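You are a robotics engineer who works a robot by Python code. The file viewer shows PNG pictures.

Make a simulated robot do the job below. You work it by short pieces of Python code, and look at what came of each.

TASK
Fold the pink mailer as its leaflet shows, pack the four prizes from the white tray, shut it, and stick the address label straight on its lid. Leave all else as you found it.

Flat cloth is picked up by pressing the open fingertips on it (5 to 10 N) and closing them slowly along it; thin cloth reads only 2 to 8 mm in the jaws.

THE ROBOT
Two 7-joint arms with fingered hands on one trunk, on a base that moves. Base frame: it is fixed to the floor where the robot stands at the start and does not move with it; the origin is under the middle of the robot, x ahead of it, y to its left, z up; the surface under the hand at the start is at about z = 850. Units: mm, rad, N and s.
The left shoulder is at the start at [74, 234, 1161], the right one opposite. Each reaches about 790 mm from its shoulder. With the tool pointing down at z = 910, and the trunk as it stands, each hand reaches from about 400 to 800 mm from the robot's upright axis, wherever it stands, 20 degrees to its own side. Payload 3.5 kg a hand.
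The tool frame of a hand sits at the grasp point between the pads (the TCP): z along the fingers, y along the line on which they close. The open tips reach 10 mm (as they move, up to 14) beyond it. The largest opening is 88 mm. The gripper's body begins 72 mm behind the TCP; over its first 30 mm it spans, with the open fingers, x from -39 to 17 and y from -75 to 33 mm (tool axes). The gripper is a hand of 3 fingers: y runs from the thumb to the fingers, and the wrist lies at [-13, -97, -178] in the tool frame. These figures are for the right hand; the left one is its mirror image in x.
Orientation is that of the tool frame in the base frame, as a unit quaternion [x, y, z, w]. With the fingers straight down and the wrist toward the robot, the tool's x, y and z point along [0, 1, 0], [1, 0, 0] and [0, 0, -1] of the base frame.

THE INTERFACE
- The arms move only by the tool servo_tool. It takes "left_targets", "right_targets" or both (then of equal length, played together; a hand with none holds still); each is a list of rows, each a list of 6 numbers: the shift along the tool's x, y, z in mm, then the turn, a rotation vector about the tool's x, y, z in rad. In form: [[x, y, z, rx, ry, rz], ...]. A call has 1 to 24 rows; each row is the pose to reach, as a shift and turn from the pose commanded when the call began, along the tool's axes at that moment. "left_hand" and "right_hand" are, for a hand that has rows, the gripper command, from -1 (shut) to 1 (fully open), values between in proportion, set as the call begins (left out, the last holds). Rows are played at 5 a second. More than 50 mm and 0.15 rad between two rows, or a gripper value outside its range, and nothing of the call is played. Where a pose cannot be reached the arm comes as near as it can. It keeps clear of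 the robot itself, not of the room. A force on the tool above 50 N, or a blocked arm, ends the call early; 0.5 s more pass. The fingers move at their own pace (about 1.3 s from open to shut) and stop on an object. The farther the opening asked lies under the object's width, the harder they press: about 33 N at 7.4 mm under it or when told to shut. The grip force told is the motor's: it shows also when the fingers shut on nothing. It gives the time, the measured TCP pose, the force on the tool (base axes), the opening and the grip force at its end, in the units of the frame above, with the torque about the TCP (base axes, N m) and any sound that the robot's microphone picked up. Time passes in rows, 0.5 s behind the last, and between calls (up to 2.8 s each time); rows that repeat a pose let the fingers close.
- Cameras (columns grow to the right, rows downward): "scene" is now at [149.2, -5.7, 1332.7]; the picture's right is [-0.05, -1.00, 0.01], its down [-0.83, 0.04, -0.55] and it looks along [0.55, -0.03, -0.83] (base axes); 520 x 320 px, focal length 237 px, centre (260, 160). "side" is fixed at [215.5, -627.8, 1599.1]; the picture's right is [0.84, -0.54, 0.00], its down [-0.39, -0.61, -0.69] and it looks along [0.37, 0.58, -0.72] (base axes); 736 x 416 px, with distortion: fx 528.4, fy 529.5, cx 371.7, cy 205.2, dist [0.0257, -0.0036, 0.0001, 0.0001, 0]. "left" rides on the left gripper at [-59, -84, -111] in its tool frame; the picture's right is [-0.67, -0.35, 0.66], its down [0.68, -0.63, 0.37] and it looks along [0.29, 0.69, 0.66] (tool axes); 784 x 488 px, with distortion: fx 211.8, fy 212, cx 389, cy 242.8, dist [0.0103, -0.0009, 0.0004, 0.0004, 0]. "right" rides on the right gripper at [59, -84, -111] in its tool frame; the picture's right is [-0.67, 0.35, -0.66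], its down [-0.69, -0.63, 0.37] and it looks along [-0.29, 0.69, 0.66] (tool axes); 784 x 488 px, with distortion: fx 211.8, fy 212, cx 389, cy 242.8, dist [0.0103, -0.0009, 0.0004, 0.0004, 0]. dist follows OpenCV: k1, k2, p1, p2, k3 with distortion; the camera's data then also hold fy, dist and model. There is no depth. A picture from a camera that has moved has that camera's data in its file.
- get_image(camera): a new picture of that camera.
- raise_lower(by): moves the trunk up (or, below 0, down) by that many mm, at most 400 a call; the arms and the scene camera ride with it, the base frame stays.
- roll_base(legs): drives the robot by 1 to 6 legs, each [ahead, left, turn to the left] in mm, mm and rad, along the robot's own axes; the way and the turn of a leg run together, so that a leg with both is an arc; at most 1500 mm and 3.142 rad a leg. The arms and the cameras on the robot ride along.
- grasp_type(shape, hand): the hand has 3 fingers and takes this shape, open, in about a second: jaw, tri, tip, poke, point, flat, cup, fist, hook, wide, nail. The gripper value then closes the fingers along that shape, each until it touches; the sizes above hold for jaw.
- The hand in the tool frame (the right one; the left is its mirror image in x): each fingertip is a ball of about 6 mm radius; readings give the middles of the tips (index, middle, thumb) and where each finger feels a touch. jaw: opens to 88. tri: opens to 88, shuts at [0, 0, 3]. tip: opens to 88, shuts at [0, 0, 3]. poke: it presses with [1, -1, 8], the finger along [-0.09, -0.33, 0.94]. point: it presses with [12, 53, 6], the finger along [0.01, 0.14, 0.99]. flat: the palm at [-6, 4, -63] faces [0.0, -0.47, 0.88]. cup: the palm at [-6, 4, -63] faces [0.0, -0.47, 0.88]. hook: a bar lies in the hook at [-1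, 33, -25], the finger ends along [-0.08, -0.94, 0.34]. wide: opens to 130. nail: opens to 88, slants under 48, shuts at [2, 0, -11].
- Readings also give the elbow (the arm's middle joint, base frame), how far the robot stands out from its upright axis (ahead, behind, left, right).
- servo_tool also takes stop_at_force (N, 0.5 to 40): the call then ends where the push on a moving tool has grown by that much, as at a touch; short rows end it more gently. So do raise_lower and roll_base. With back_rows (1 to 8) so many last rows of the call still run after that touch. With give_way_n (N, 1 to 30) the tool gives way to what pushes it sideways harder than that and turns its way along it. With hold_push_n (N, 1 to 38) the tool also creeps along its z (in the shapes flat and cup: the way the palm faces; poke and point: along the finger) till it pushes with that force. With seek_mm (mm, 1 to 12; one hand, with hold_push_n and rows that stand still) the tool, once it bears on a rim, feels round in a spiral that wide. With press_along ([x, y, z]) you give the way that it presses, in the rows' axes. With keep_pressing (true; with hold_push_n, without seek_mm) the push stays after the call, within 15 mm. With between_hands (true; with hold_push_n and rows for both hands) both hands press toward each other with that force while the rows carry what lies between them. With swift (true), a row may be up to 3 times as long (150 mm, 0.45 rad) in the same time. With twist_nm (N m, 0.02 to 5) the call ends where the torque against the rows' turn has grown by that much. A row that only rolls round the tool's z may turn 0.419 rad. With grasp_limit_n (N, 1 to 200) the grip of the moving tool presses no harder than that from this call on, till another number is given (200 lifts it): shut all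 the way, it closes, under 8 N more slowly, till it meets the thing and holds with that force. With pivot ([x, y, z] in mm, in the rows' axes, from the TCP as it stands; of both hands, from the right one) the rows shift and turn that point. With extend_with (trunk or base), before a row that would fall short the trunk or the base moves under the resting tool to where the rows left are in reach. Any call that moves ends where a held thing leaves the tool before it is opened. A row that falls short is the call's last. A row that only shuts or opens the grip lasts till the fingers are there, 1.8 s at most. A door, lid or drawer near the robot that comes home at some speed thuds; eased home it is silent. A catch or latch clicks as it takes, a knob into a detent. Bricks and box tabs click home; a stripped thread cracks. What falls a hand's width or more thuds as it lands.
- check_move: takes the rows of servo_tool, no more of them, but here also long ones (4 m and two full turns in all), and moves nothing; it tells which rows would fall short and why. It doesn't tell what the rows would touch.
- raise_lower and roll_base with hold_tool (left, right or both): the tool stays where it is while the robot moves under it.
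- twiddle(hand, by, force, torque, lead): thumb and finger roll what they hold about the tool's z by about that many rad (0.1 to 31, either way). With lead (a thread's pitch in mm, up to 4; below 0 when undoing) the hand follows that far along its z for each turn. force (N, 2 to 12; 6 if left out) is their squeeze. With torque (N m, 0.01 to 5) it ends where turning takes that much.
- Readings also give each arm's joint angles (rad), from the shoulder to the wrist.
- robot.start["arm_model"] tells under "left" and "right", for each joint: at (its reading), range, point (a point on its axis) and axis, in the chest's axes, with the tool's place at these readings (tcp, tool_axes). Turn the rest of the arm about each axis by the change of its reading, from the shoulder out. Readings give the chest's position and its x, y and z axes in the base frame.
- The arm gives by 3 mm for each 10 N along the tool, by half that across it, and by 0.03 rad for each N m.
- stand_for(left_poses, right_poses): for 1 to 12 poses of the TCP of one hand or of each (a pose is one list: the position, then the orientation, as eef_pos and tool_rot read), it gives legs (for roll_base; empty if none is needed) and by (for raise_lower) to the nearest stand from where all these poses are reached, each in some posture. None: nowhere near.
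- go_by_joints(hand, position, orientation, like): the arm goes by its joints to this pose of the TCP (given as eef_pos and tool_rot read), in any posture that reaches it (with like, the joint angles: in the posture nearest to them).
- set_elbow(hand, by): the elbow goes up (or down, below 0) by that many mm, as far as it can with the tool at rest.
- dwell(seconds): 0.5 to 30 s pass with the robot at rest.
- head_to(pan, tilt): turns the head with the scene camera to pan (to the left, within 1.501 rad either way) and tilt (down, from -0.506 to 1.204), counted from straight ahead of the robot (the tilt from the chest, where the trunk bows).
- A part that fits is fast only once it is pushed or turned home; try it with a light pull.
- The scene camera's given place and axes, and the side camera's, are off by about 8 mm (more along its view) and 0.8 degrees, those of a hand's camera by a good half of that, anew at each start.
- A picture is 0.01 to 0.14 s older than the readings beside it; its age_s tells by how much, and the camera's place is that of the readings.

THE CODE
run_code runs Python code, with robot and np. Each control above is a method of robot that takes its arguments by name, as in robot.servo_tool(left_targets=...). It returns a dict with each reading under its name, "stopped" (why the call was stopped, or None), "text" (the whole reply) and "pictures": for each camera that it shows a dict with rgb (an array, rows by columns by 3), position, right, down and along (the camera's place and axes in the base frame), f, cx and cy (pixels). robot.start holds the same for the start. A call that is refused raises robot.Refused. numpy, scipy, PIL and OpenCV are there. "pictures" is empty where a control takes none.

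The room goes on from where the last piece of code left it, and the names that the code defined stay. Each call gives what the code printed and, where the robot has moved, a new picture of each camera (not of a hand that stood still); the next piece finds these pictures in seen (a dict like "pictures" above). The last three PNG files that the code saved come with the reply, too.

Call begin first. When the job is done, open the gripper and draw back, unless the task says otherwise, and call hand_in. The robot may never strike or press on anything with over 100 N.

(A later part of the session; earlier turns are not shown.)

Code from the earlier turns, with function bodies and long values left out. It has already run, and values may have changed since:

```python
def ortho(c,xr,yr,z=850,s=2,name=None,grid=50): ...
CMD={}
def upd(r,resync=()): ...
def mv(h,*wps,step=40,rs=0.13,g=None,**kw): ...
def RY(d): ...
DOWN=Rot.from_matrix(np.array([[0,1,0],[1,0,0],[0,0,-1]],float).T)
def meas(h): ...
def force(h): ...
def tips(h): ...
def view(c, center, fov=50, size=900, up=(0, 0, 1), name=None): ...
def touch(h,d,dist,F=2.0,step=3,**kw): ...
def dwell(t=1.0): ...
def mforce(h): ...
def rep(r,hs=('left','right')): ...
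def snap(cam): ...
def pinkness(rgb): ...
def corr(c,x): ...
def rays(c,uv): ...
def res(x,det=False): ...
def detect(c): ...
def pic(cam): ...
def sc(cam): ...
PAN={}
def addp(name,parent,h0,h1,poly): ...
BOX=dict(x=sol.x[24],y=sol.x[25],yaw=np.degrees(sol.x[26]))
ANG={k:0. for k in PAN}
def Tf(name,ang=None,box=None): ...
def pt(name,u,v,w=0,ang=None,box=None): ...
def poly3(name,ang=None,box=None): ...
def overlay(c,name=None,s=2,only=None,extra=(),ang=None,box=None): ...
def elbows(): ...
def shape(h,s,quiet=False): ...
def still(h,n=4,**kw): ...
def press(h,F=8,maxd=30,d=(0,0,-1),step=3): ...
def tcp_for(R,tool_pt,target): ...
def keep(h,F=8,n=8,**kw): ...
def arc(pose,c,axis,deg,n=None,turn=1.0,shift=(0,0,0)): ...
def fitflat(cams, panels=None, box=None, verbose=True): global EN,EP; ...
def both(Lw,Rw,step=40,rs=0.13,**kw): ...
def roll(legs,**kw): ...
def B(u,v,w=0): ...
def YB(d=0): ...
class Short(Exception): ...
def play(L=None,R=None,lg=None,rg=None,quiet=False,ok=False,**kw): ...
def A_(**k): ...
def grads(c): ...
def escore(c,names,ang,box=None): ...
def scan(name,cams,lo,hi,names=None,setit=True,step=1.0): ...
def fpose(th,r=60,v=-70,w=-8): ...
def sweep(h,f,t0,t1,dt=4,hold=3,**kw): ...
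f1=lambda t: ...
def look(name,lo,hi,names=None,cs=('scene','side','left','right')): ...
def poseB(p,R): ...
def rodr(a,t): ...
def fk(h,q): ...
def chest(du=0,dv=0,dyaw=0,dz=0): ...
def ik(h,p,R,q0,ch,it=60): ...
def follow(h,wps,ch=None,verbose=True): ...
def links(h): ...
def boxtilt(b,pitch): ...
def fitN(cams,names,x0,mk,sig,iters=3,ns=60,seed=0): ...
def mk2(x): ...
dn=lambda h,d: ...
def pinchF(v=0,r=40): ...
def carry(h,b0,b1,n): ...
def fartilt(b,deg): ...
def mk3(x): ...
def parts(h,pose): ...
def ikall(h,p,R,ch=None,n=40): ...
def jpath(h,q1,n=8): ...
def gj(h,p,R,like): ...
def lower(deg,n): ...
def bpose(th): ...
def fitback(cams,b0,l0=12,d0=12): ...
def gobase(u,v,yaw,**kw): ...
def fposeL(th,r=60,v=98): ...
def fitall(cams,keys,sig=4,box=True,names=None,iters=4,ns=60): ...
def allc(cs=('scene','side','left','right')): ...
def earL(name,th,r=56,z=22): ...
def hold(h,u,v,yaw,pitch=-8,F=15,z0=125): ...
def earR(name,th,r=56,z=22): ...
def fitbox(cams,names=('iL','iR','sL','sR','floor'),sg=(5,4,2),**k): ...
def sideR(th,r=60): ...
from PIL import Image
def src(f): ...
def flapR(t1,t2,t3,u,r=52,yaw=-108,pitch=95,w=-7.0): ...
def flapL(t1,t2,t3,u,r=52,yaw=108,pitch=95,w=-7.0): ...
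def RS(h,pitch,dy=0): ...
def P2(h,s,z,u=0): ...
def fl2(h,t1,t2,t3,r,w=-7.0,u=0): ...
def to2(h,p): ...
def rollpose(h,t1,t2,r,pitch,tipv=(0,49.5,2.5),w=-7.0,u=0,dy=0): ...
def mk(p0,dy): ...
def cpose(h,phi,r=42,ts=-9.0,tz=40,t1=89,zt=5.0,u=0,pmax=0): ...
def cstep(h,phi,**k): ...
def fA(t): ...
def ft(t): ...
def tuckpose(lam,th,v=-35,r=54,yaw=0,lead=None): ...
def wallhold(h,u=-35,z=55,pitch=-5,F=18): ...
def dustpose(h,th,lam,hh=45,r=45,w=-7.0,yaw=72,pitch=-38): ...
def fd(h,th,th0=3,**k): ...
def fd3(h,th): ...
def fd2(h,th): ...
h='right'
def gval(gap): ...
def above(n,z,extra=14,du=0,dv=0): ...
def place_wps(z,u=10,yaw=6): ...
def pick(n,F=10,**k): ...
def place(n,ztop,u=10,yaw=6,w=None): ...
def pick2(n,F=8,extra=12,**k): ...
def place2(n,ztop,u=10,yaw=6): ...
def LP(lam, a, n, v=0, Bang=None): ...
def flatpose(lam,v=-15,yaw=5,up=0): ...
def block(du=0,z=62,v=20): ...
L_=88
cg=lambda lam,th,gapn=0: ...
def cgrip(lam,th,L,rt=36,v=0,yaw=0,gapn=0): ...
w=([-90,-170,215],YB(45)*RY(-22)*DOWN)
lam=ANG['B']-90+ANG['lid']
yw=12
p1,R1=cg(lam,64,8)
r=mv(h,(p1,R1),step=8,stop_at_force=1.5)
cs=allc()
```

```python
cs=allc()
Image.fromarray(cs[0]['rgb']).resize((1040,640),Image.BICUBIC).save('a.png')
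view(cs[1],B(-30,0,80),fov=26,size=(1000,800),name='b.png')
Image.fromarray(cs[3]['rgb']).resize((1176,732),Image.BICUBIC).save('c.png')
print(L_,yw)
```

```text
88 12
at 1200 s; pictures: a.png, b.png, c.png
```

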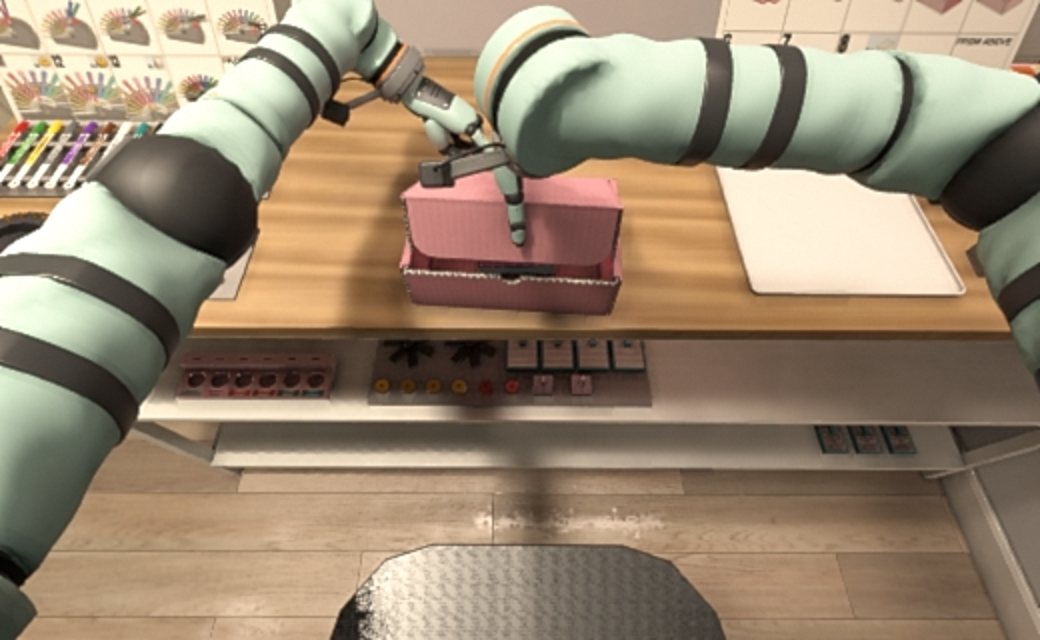

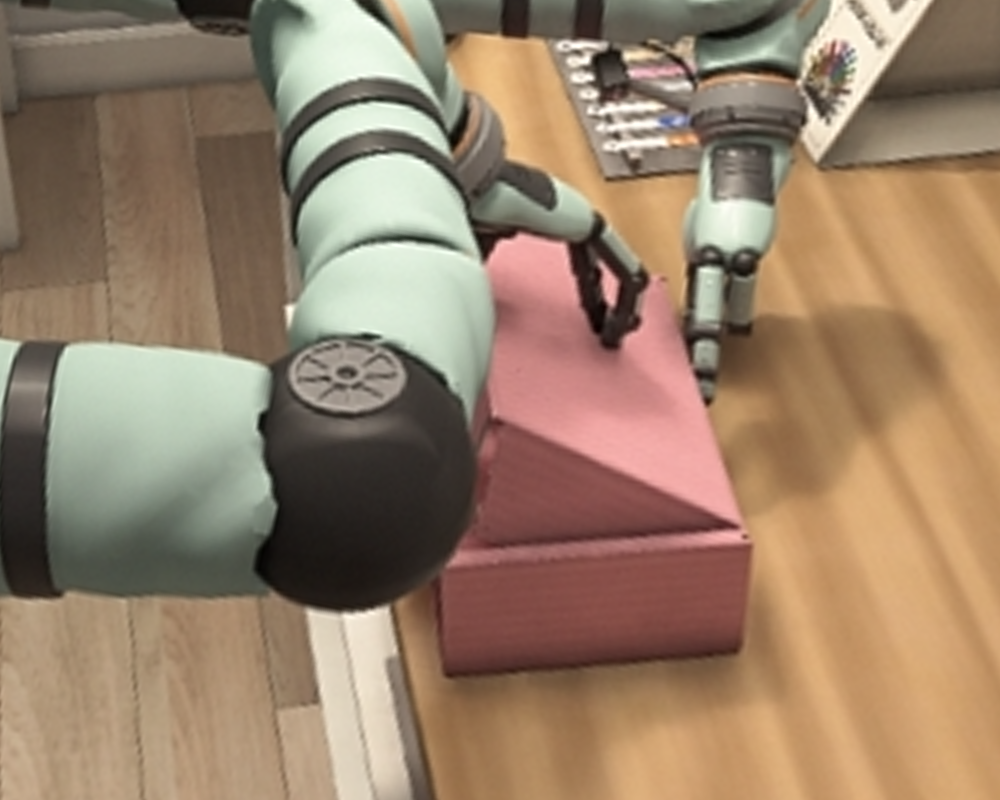

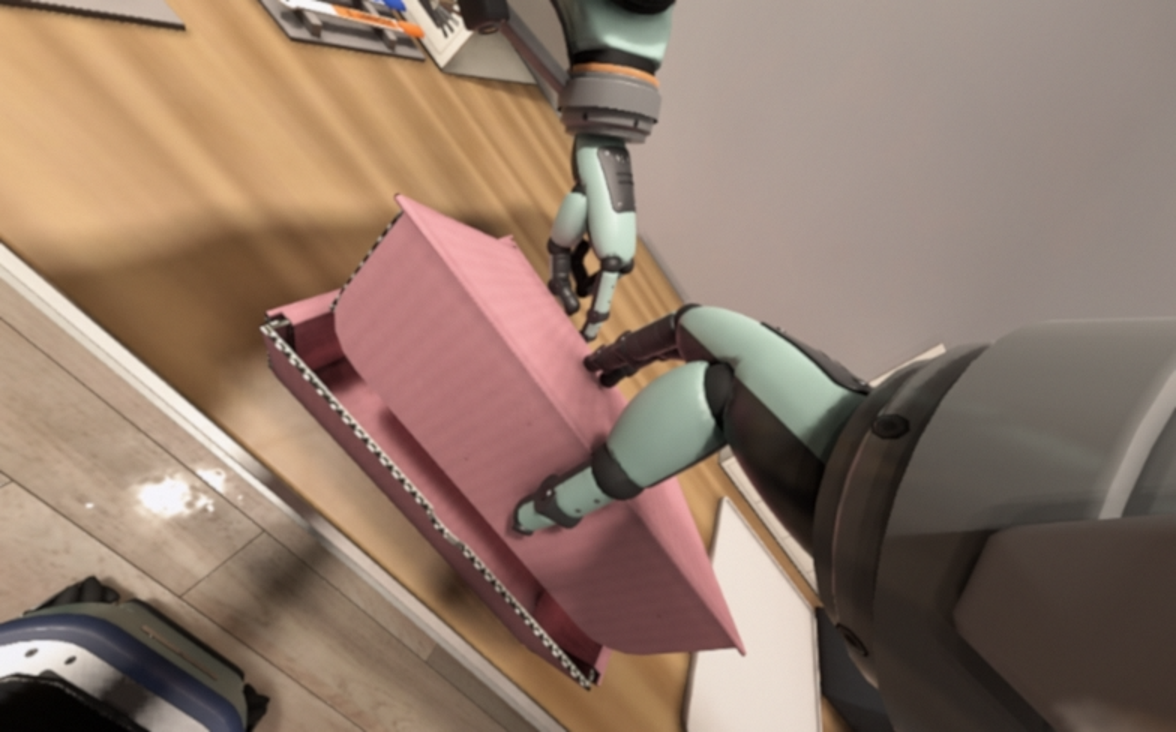

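```python
r=sweep('right',lambda t:cg(t,109),54.5,62,dt=1.5,stop_at_force=4)
cs=allc()
Image.fromarray(cs[3]['rgb']).resize((1176,732),Image.BICUBIC).save('c.png')
view(cs[0],B(-70,0,80),fov=50,size=(1000,700),name='a.png')
```

```text
R p [-88.4  13.9 118.5] err [ 2.1  0.1 10.9] dR 0.099 F [-2.6  0.2  0.7] gap 76.7 gf 0.1 tips [[-47, 25, 115], [-43, 12, 116], [-136, 7, 117]]
  | left_touch: [[-17.0, 54.0, 0.7], -, -] | right_touch: [[4.3, 40.1, 8.8], -, [-0.7, -42.9, 3.3]] | stopped in row 4 (right hand): the held thing left the tool; the commanded pose is now the measured one
Traceback (most recent call last):
  File "code149", line 1, in <module>
    r=sweep('right',lambda t:cg(t,109),54.5,62,dt=1.5,stop_at_force=4)
  File "code26", line 37, in sweep
    return play(L=ps,**kw) if h=='left' else play(R=ps,**kw)
                                             ~~~~^^^^^^^^^^^
  File "code25", line 9, in play
    raise Short(str(r['stopped']))
Short: stopped in row 4 (right hand): the held thing left the tool; the commanded pose is now the measured one
at 1201 s; pictures: scene, right, left, side
```

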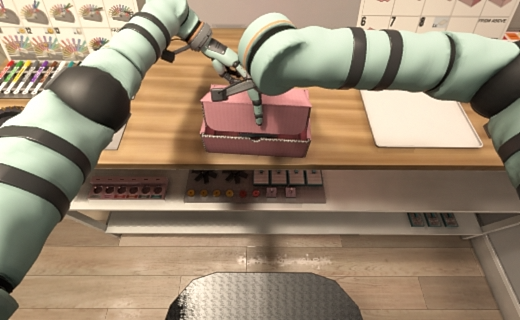

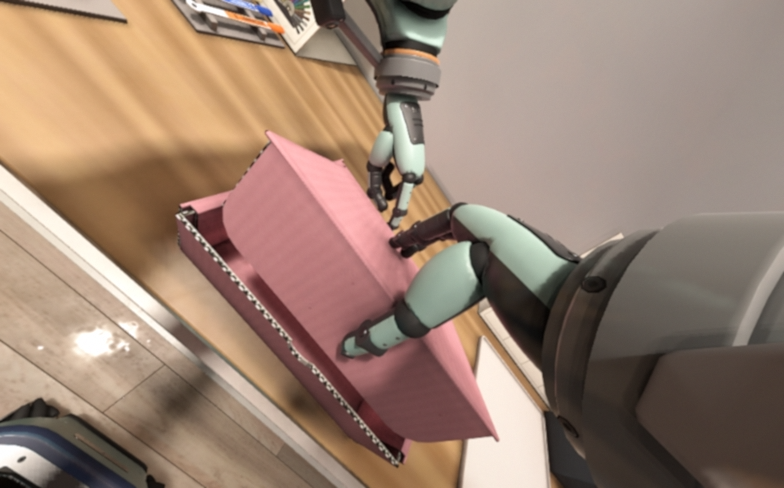

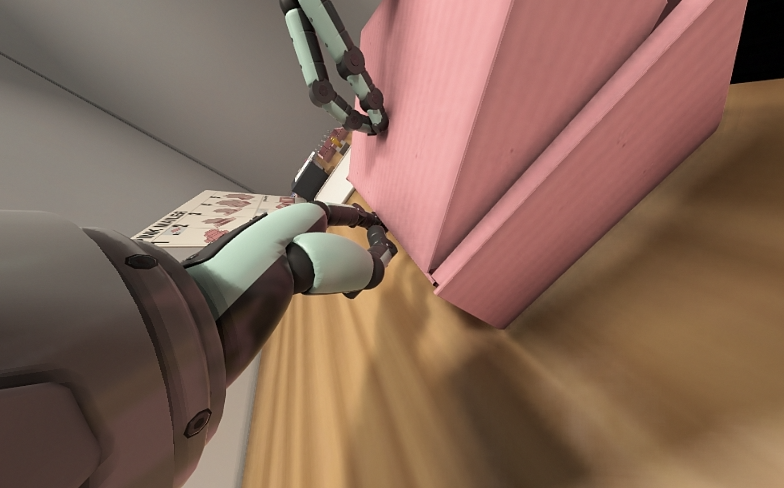

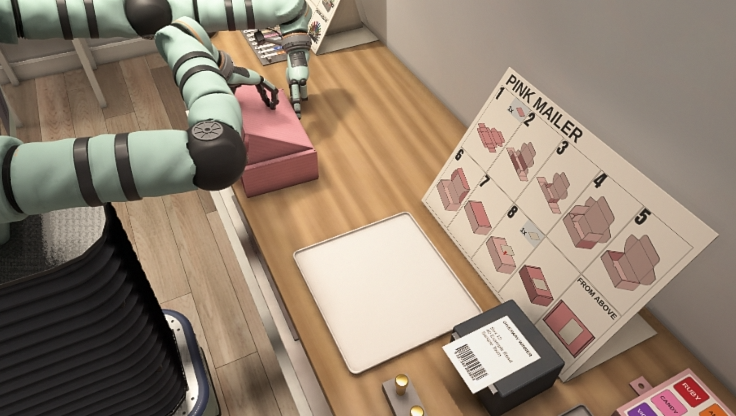

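```python
r=sweep('right',lambda t:cg(t,109),56.5,62,dt=1.5,stop_at_force=4,ok=True)
cs=allc()
Image.fromarray(cs[3]['rgb']).resize((1176,732),Image.BICUBIC).save('c.png')
view(cs[0],B(-70,0,80),fov=50,size=(1000,700),name='a.png')
```

```text
R p [-87.7  15.4 116.8] err [2.8 1.6 9.2] dR 0.096 F [-3.4 -0.1  1.3] gap 74.5 gf 0.1 tips [[-45, 27, 114], [-43, 13, 114], [-132, 8, 114]]
  | left_touch: [[-16.5, 55.1, 1.7], -, -] | right_touch: [[6.5, 42.0, 7.7], -, [-0.8, -39.9, 2.9]] | stopped in row 2 (right hand): the force on the tool changed by as much as was asked; the commanded pose now lies on the row's line, as far along as the tool got
at 1202 s; pictures: scene, side, c.png, a.png
```

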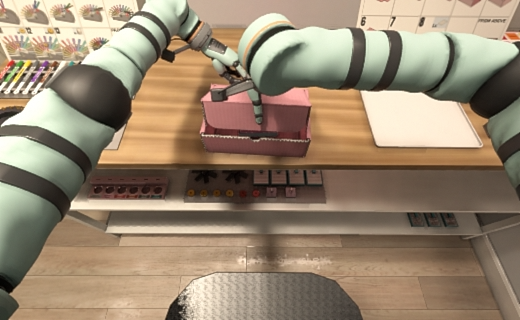

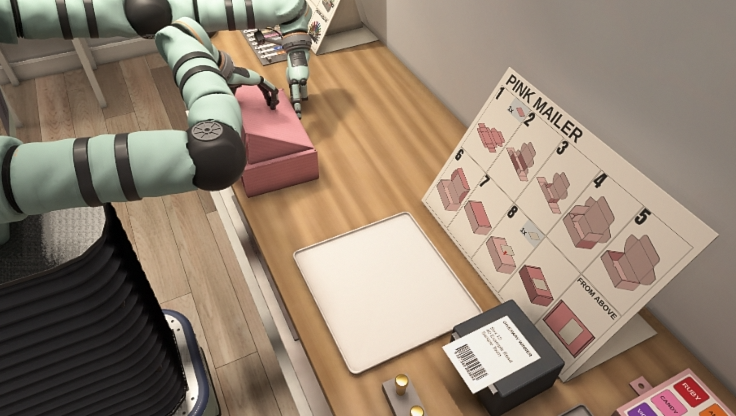

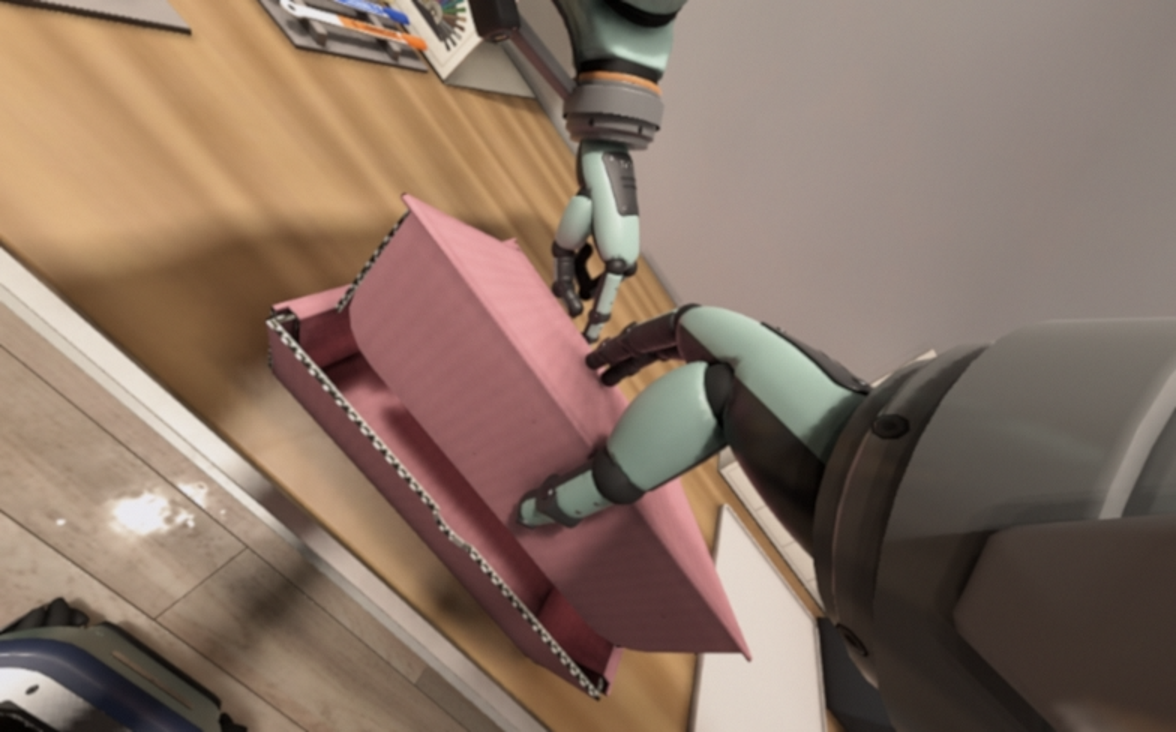

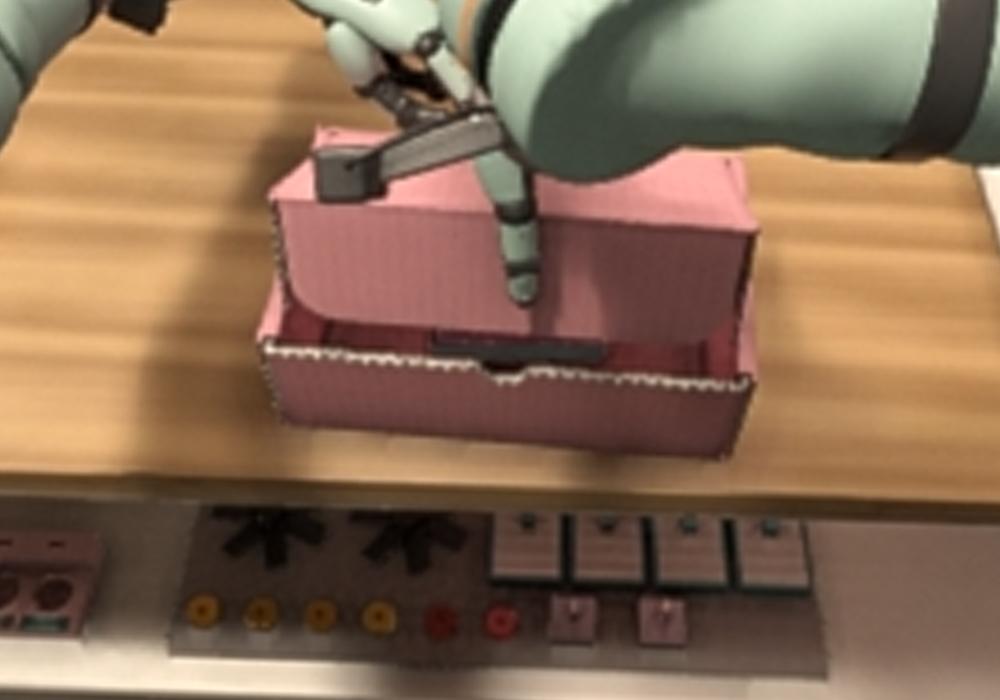

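```python
cs=allc()
r=still('right',3); print(mforce('right'))
scan('lid',cs,50,75,names=['lid','tuck']); scan('tuck',cs,95,125)
print(pt('tuck',*np.mean(np.array(PAN['tuck']['poly'] if isinstance(PAN['tuck'],dict) else [[0,0]]),0),0) if False else '')
print(poly3('tuck').round(0)); print(poly3('F').round(0)); print(poly3('dL').round(0))
overlay(cs[3],'c.png',s=1.6,only=['lid','tuck','F','dL','dR']);overlay(cs[0],'a.png',s=2.5,only=['lid','tuck','F','dL','dR'])
for l in (54.5,56.5,58,60,62): print(l,cg(l,109)[0].round(1))
print(CMD['right'][0])
```

```text
R p [-86.3  14.9 116.9] err [ 1.5 -0.4  0.1] dR 0.003 F [-4.3 -0.2  2.3] gap 76.6 gf 0.1 tips [[-43, 26, 114], [-41, 13, 114], [-131, 8, 114]]
  | left_touch: [[-15.8, 52.7, -1.3], -, -] | right_touch: [[5.7, 41.5, 8.9], -, [0.0, -32.8, -23.9]]
[-4.3 -0.2  2.3]
lid [(62.0, 109.0), (58.0, 66.8), (51.0, 53.0)]
tuck [(108.0, 108.5), (95.0, 82.5), (97.0, 81.1)]

[[-124.  -85.  147.]
 [-135.  -85.   98.]
 [-137.  -78.   86.]
 [-137.  -65.   80.]
 [-127.   98.   80.]
 [-125.  111.   86.]
 [-122.  117.   98.]
 [-111.  116.  147.]]
[[-152.  -94.    1.]
 [-153.  -94.   73.]
 [-146.    7.   73.]
 [-146.   17.   64.]
 [-145.   27.   73.]
 [-139.  129.   73.]
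 [-138.  129.    1.]]
[[  11.  113.   74.]
 [  -4.  115.   61.]
 [ -33.  118.   53.]
 [ -73.  122.   50.]
 [-116.  125.   76.]
 [-105.  120.  143.]]
54.5 [-85.2  13.5 119.9]
56.5 [-86.8  13.6 116.7]
58 [-87.9  13.6 114.3]
60 [-89.2  13.7 111. ]
62 [-90.5  13.8 107.6]
[-87.7  15.4 116.8]
at 1203 s; pictures: scene, left, side, c.png, a.png
```

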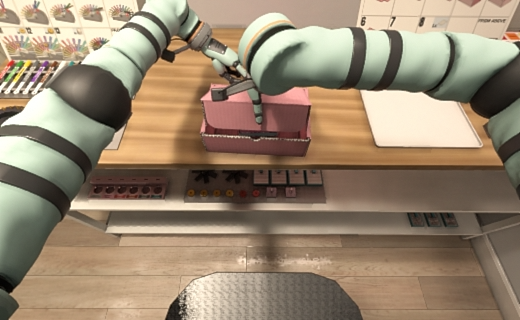

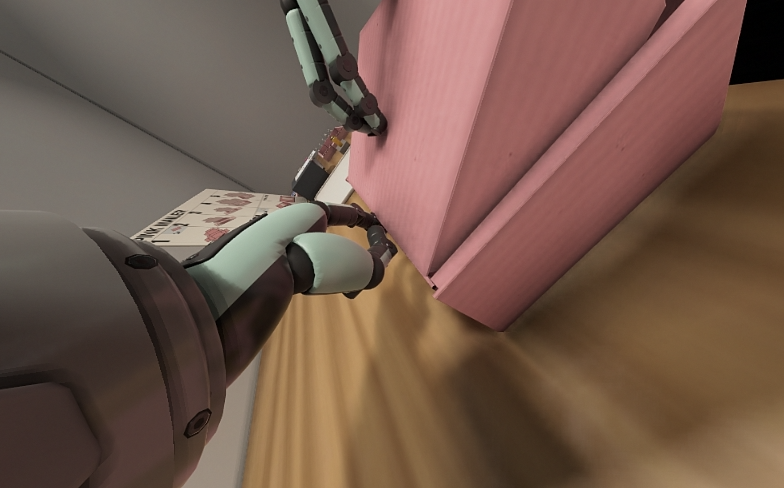

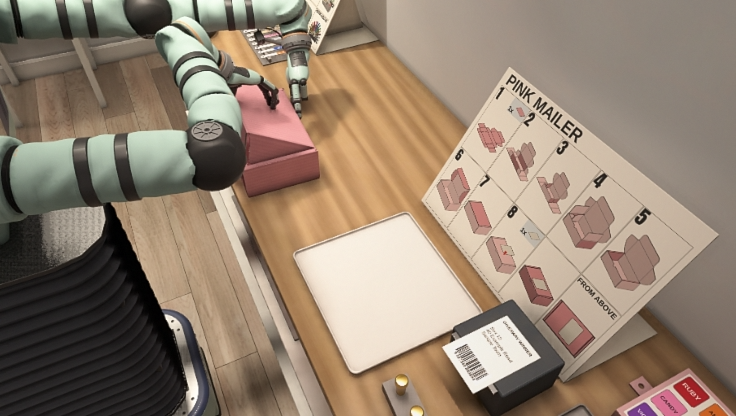

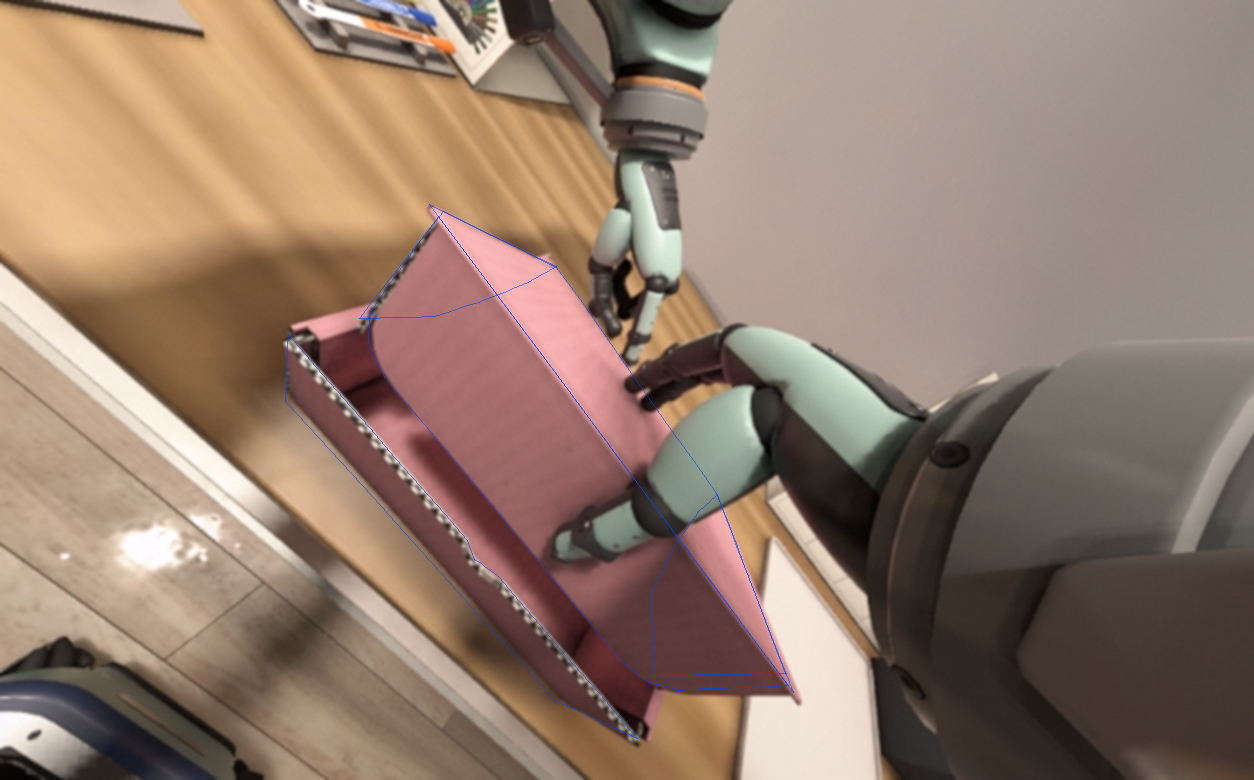

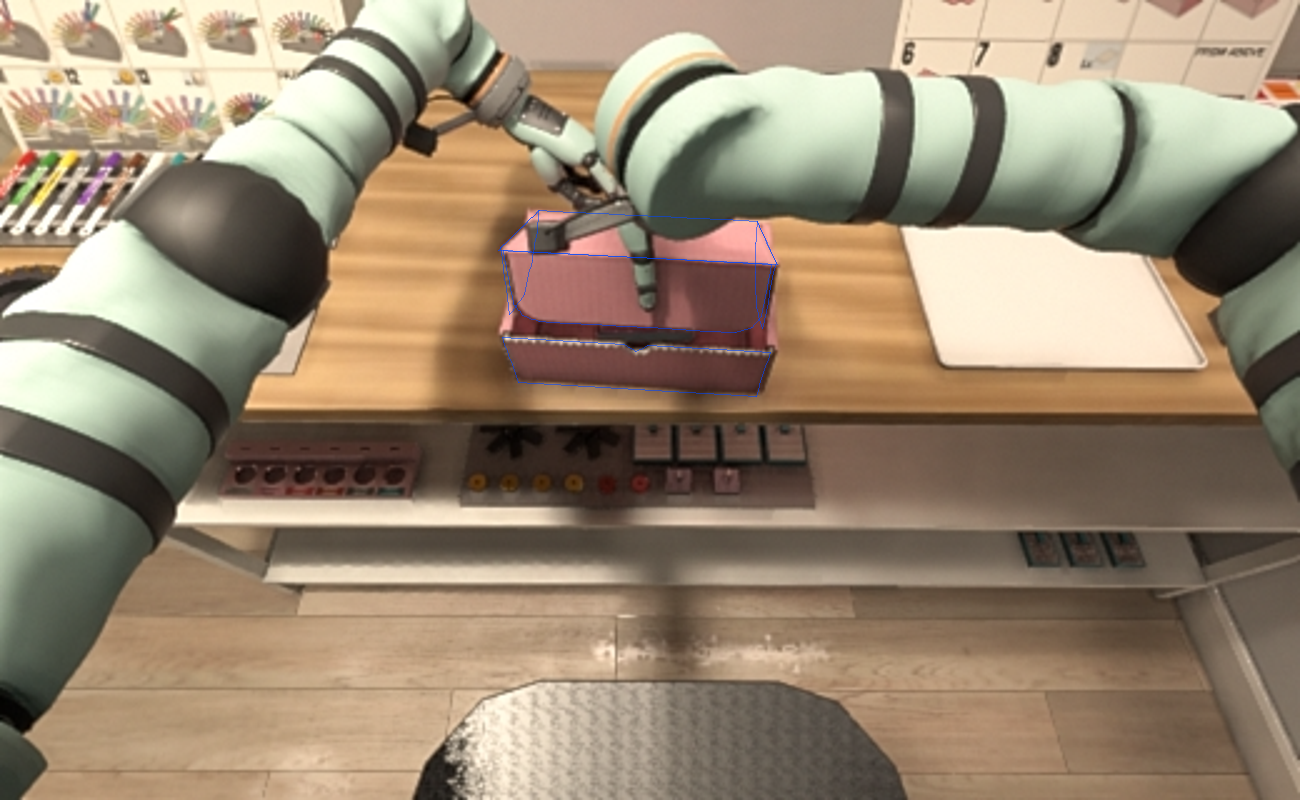

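```python
r=sweep('right',lambda t:cg(t,106),57,61,dt=1,stop_at_force=5,ok=True)
cs=allc()
scan('lid',cs,55,80,names=['lid','tuck']); scan('tuck',cs,95,125)
print(poly3('tuck').round(0)[3:5])
overlay(cs[3],'c.png',s=1.6,only=['lid','tuck','F']);overlay(cs[0],'a.png',s=2.5,only=['lid','tuck','F'])
```

```text
R p [-92.1  13.7 109.5] err [-0.1 -0.2 -0.8] dR 0.008 F [-2.   0.2  1.5] gap 76.3 gf 0.1 tips [[-49, 25, 110], [-47, 11, 111], [-136, 9, 103]]
  | left_touch: [[-15.7, 54.8, 0.9], -, -] | right_touch: [-, -, [-0.1, -38.3, 4.5]]
lid [(66.0, 123.9), (77.0, 55.2), (56.0, 48.4)]
tuck [(108.0, 116.5), (99.0, 94.7), (104.0, 82.0)]
[[-138.  -65.   70.]
 [-127.   98.   70.]]
at 1205 s; pictures: scene, right, left, side, c.png, a.png
```

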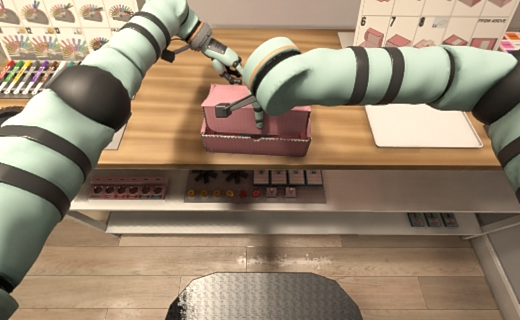

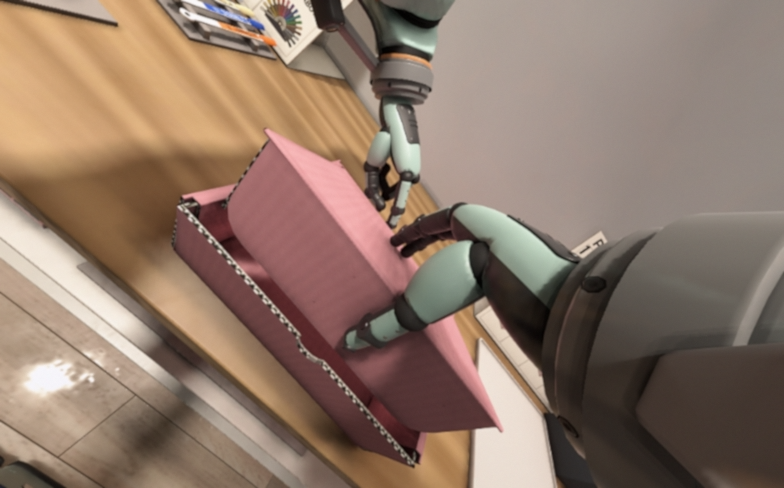

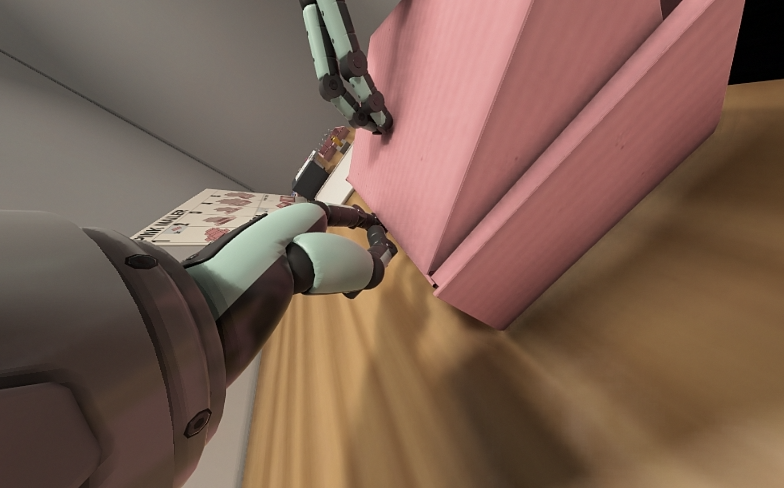

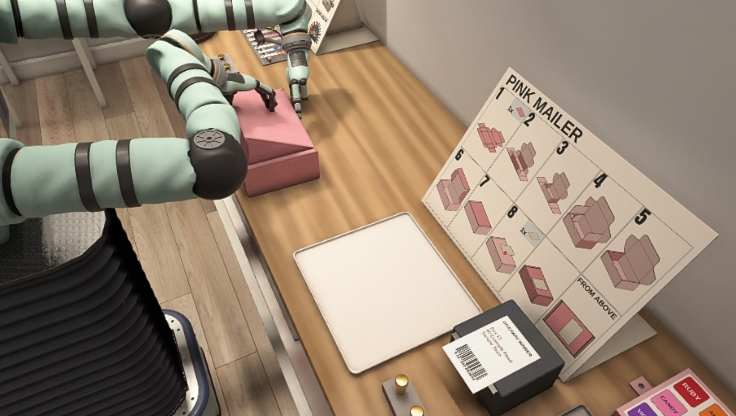

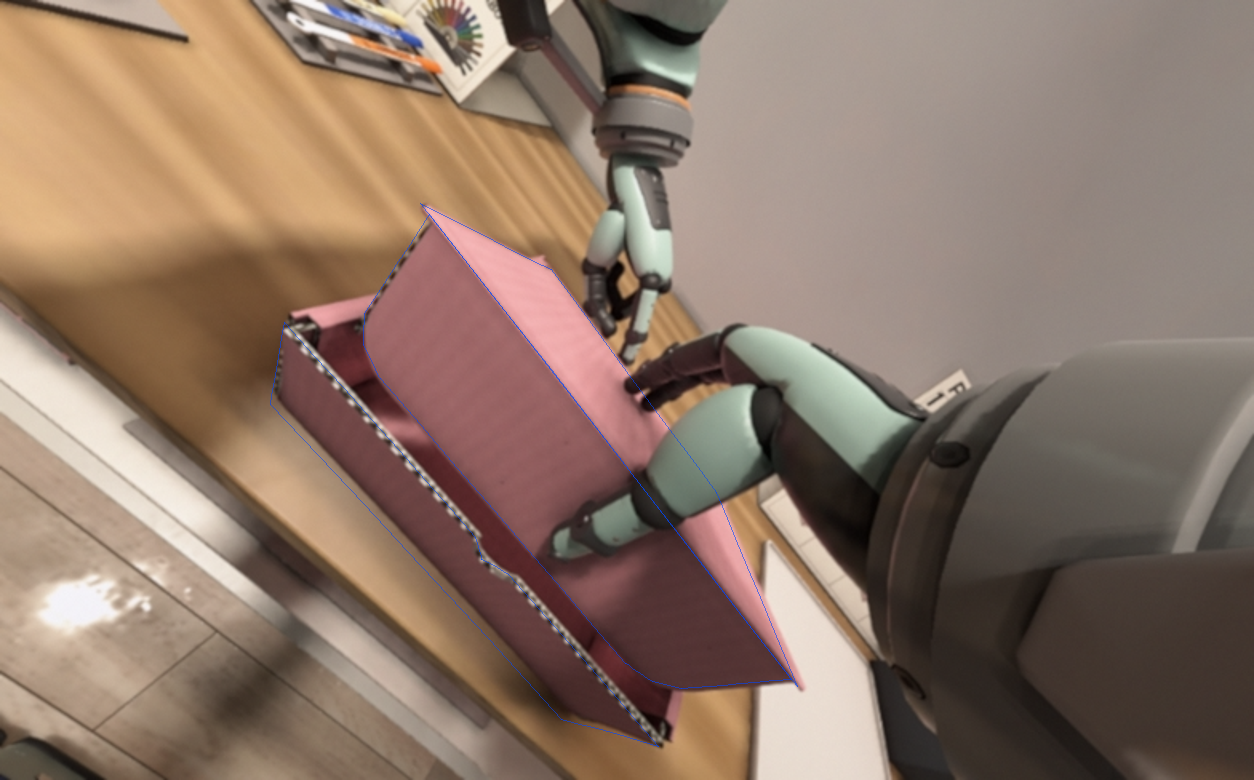

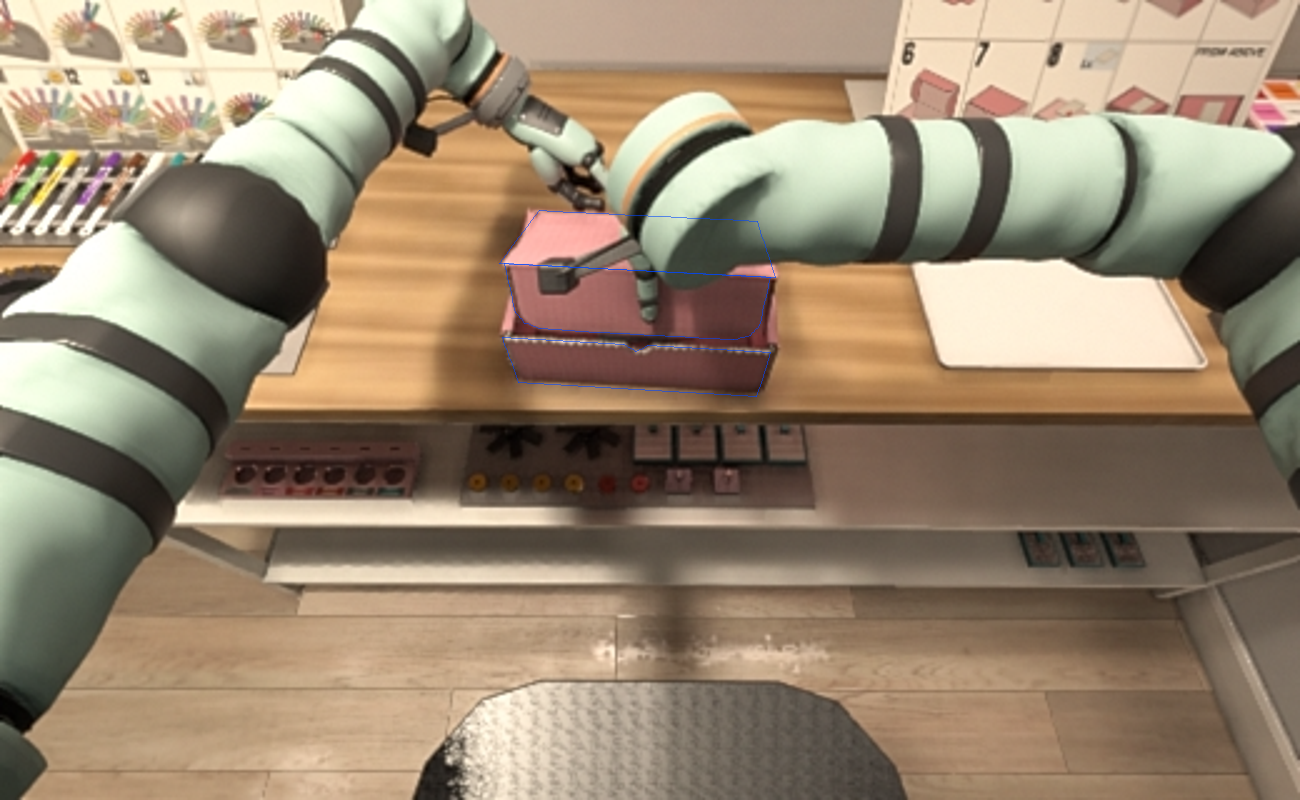

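```python
r=sweep('right',lambda t:cg(t,np.interp(t,[61,68],[106,102])),61.5,68,dt=1,stop_at_force=5,ok=True)
cs=allc()
scan('lid',cs,60,85,names=['lid','tuck']); scan('tuck',cs,90,120)
print(poly3('tuck').round(0)[3:5])
overlay(cs[3],'c.png',s=1.6,only=['lid','tuck','F'])
```

```text
R p [-96.1  13.3  99.4] err [ 2.4 -0.9  0.3] dR 0.006 F [-1.9 -0.1  1.1] gap 75.2 gf 0.0 tips [[-54, 24, 106], [-52, 11, 106], [-139, 7, 88]]
  | left_touch: [[-16.5, 54.0, -0.2], -, -] | right_touch: [[4.7, 41.8, 7.8], -, [-1.5, -39.9, 3.6]]
lid [(72.0, 113.7), (79.0, 73.0), (65.0, 59.0)]
tuck [(107.0, 94.4), (111.0, 91.0), (102.0, 85.3)]
[[-138.  -65.   56.]
 [-127.   98.   56.]]
at 1208 s; pictures: scene, right, left, side, c.png
```

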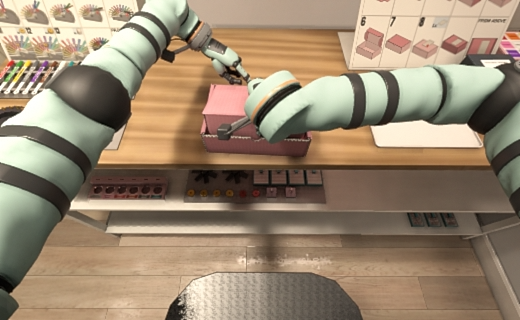

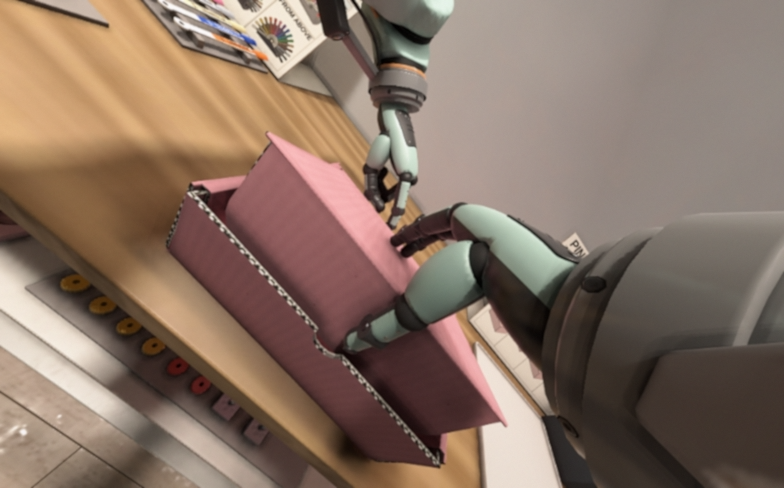

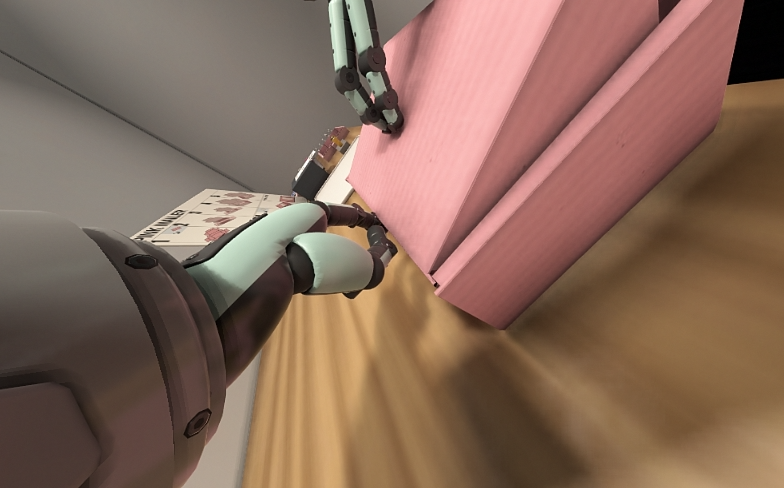

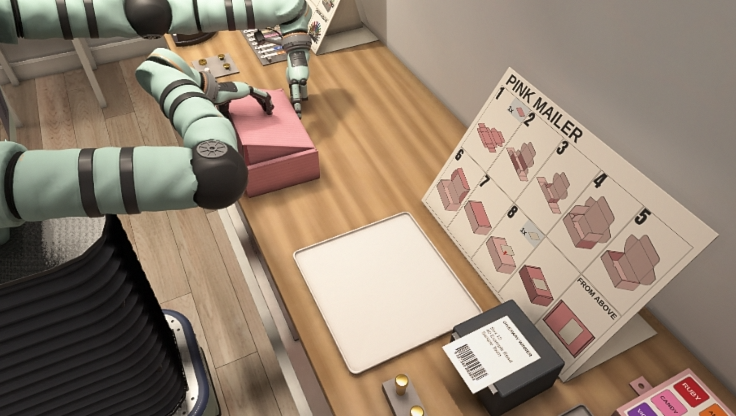

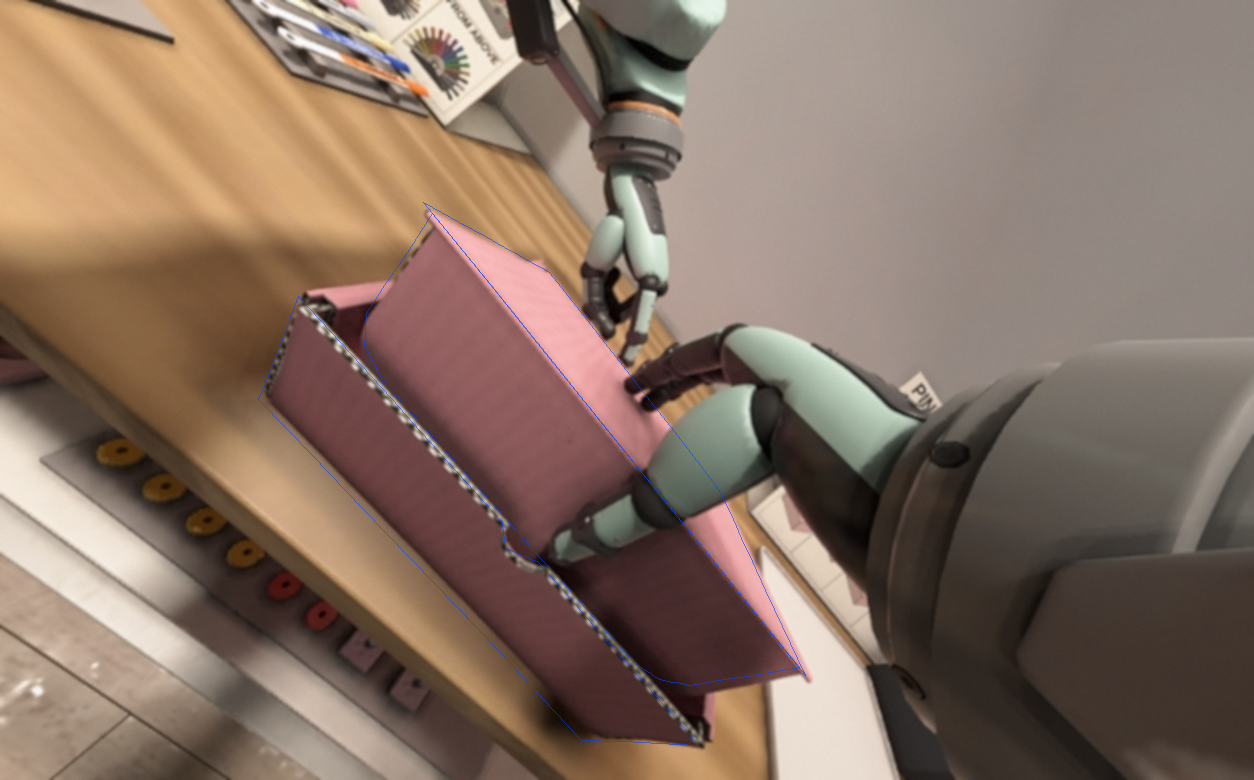

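```python
p,R=meas('right'); CMD['right']=(p,R)
tp=np.array(tips('right')); print(tp)
FT=tp[:2].mean(0); loc=R.inv().apply(FT-p); print(loc)
loc2=np.array([-2,49.5,2.5])
p1=tcp_for(R,loc2,FT+[0,0,-1])
r=mv('right',(p1,R),(p1,R),(p1,R),step=2,g=1,ok=True)
cs=allc();scan('lid',cs,55,85,names=['lid','tuck']); scan('tuck',cs,80,120)
overlay(cs[3],'c.png',s=1.6,only=['lid','tuck','F'])
```

```text
[[ -53.5   24.4  105.7]
 [ -51.6   10.9  106.1]
 [-138.9    7.3   88. ]]
[-2.  44.2  3. ]
R p [-103.1   12.    96.3] err [-1.9 -0.6 -0.5] dR 0.003 F [ 0.9 -0.2  1. ] gap 85.7 gf 0.1 tips [[-55, 23, 104], [-53, 9, 104], [-153, 5, 85]]
  | right_touch: [-, [-9.1, 46.8, 7.8], -]
lid [(73.0, 110.5), (79.0, 73.3), (67.0, 63.8)]
tuck [(107.0, 92.1), (101.0, 70.4), (115.0, 67.0)]
at 1209 s; pictures: scene, right, left, side, c.png
```

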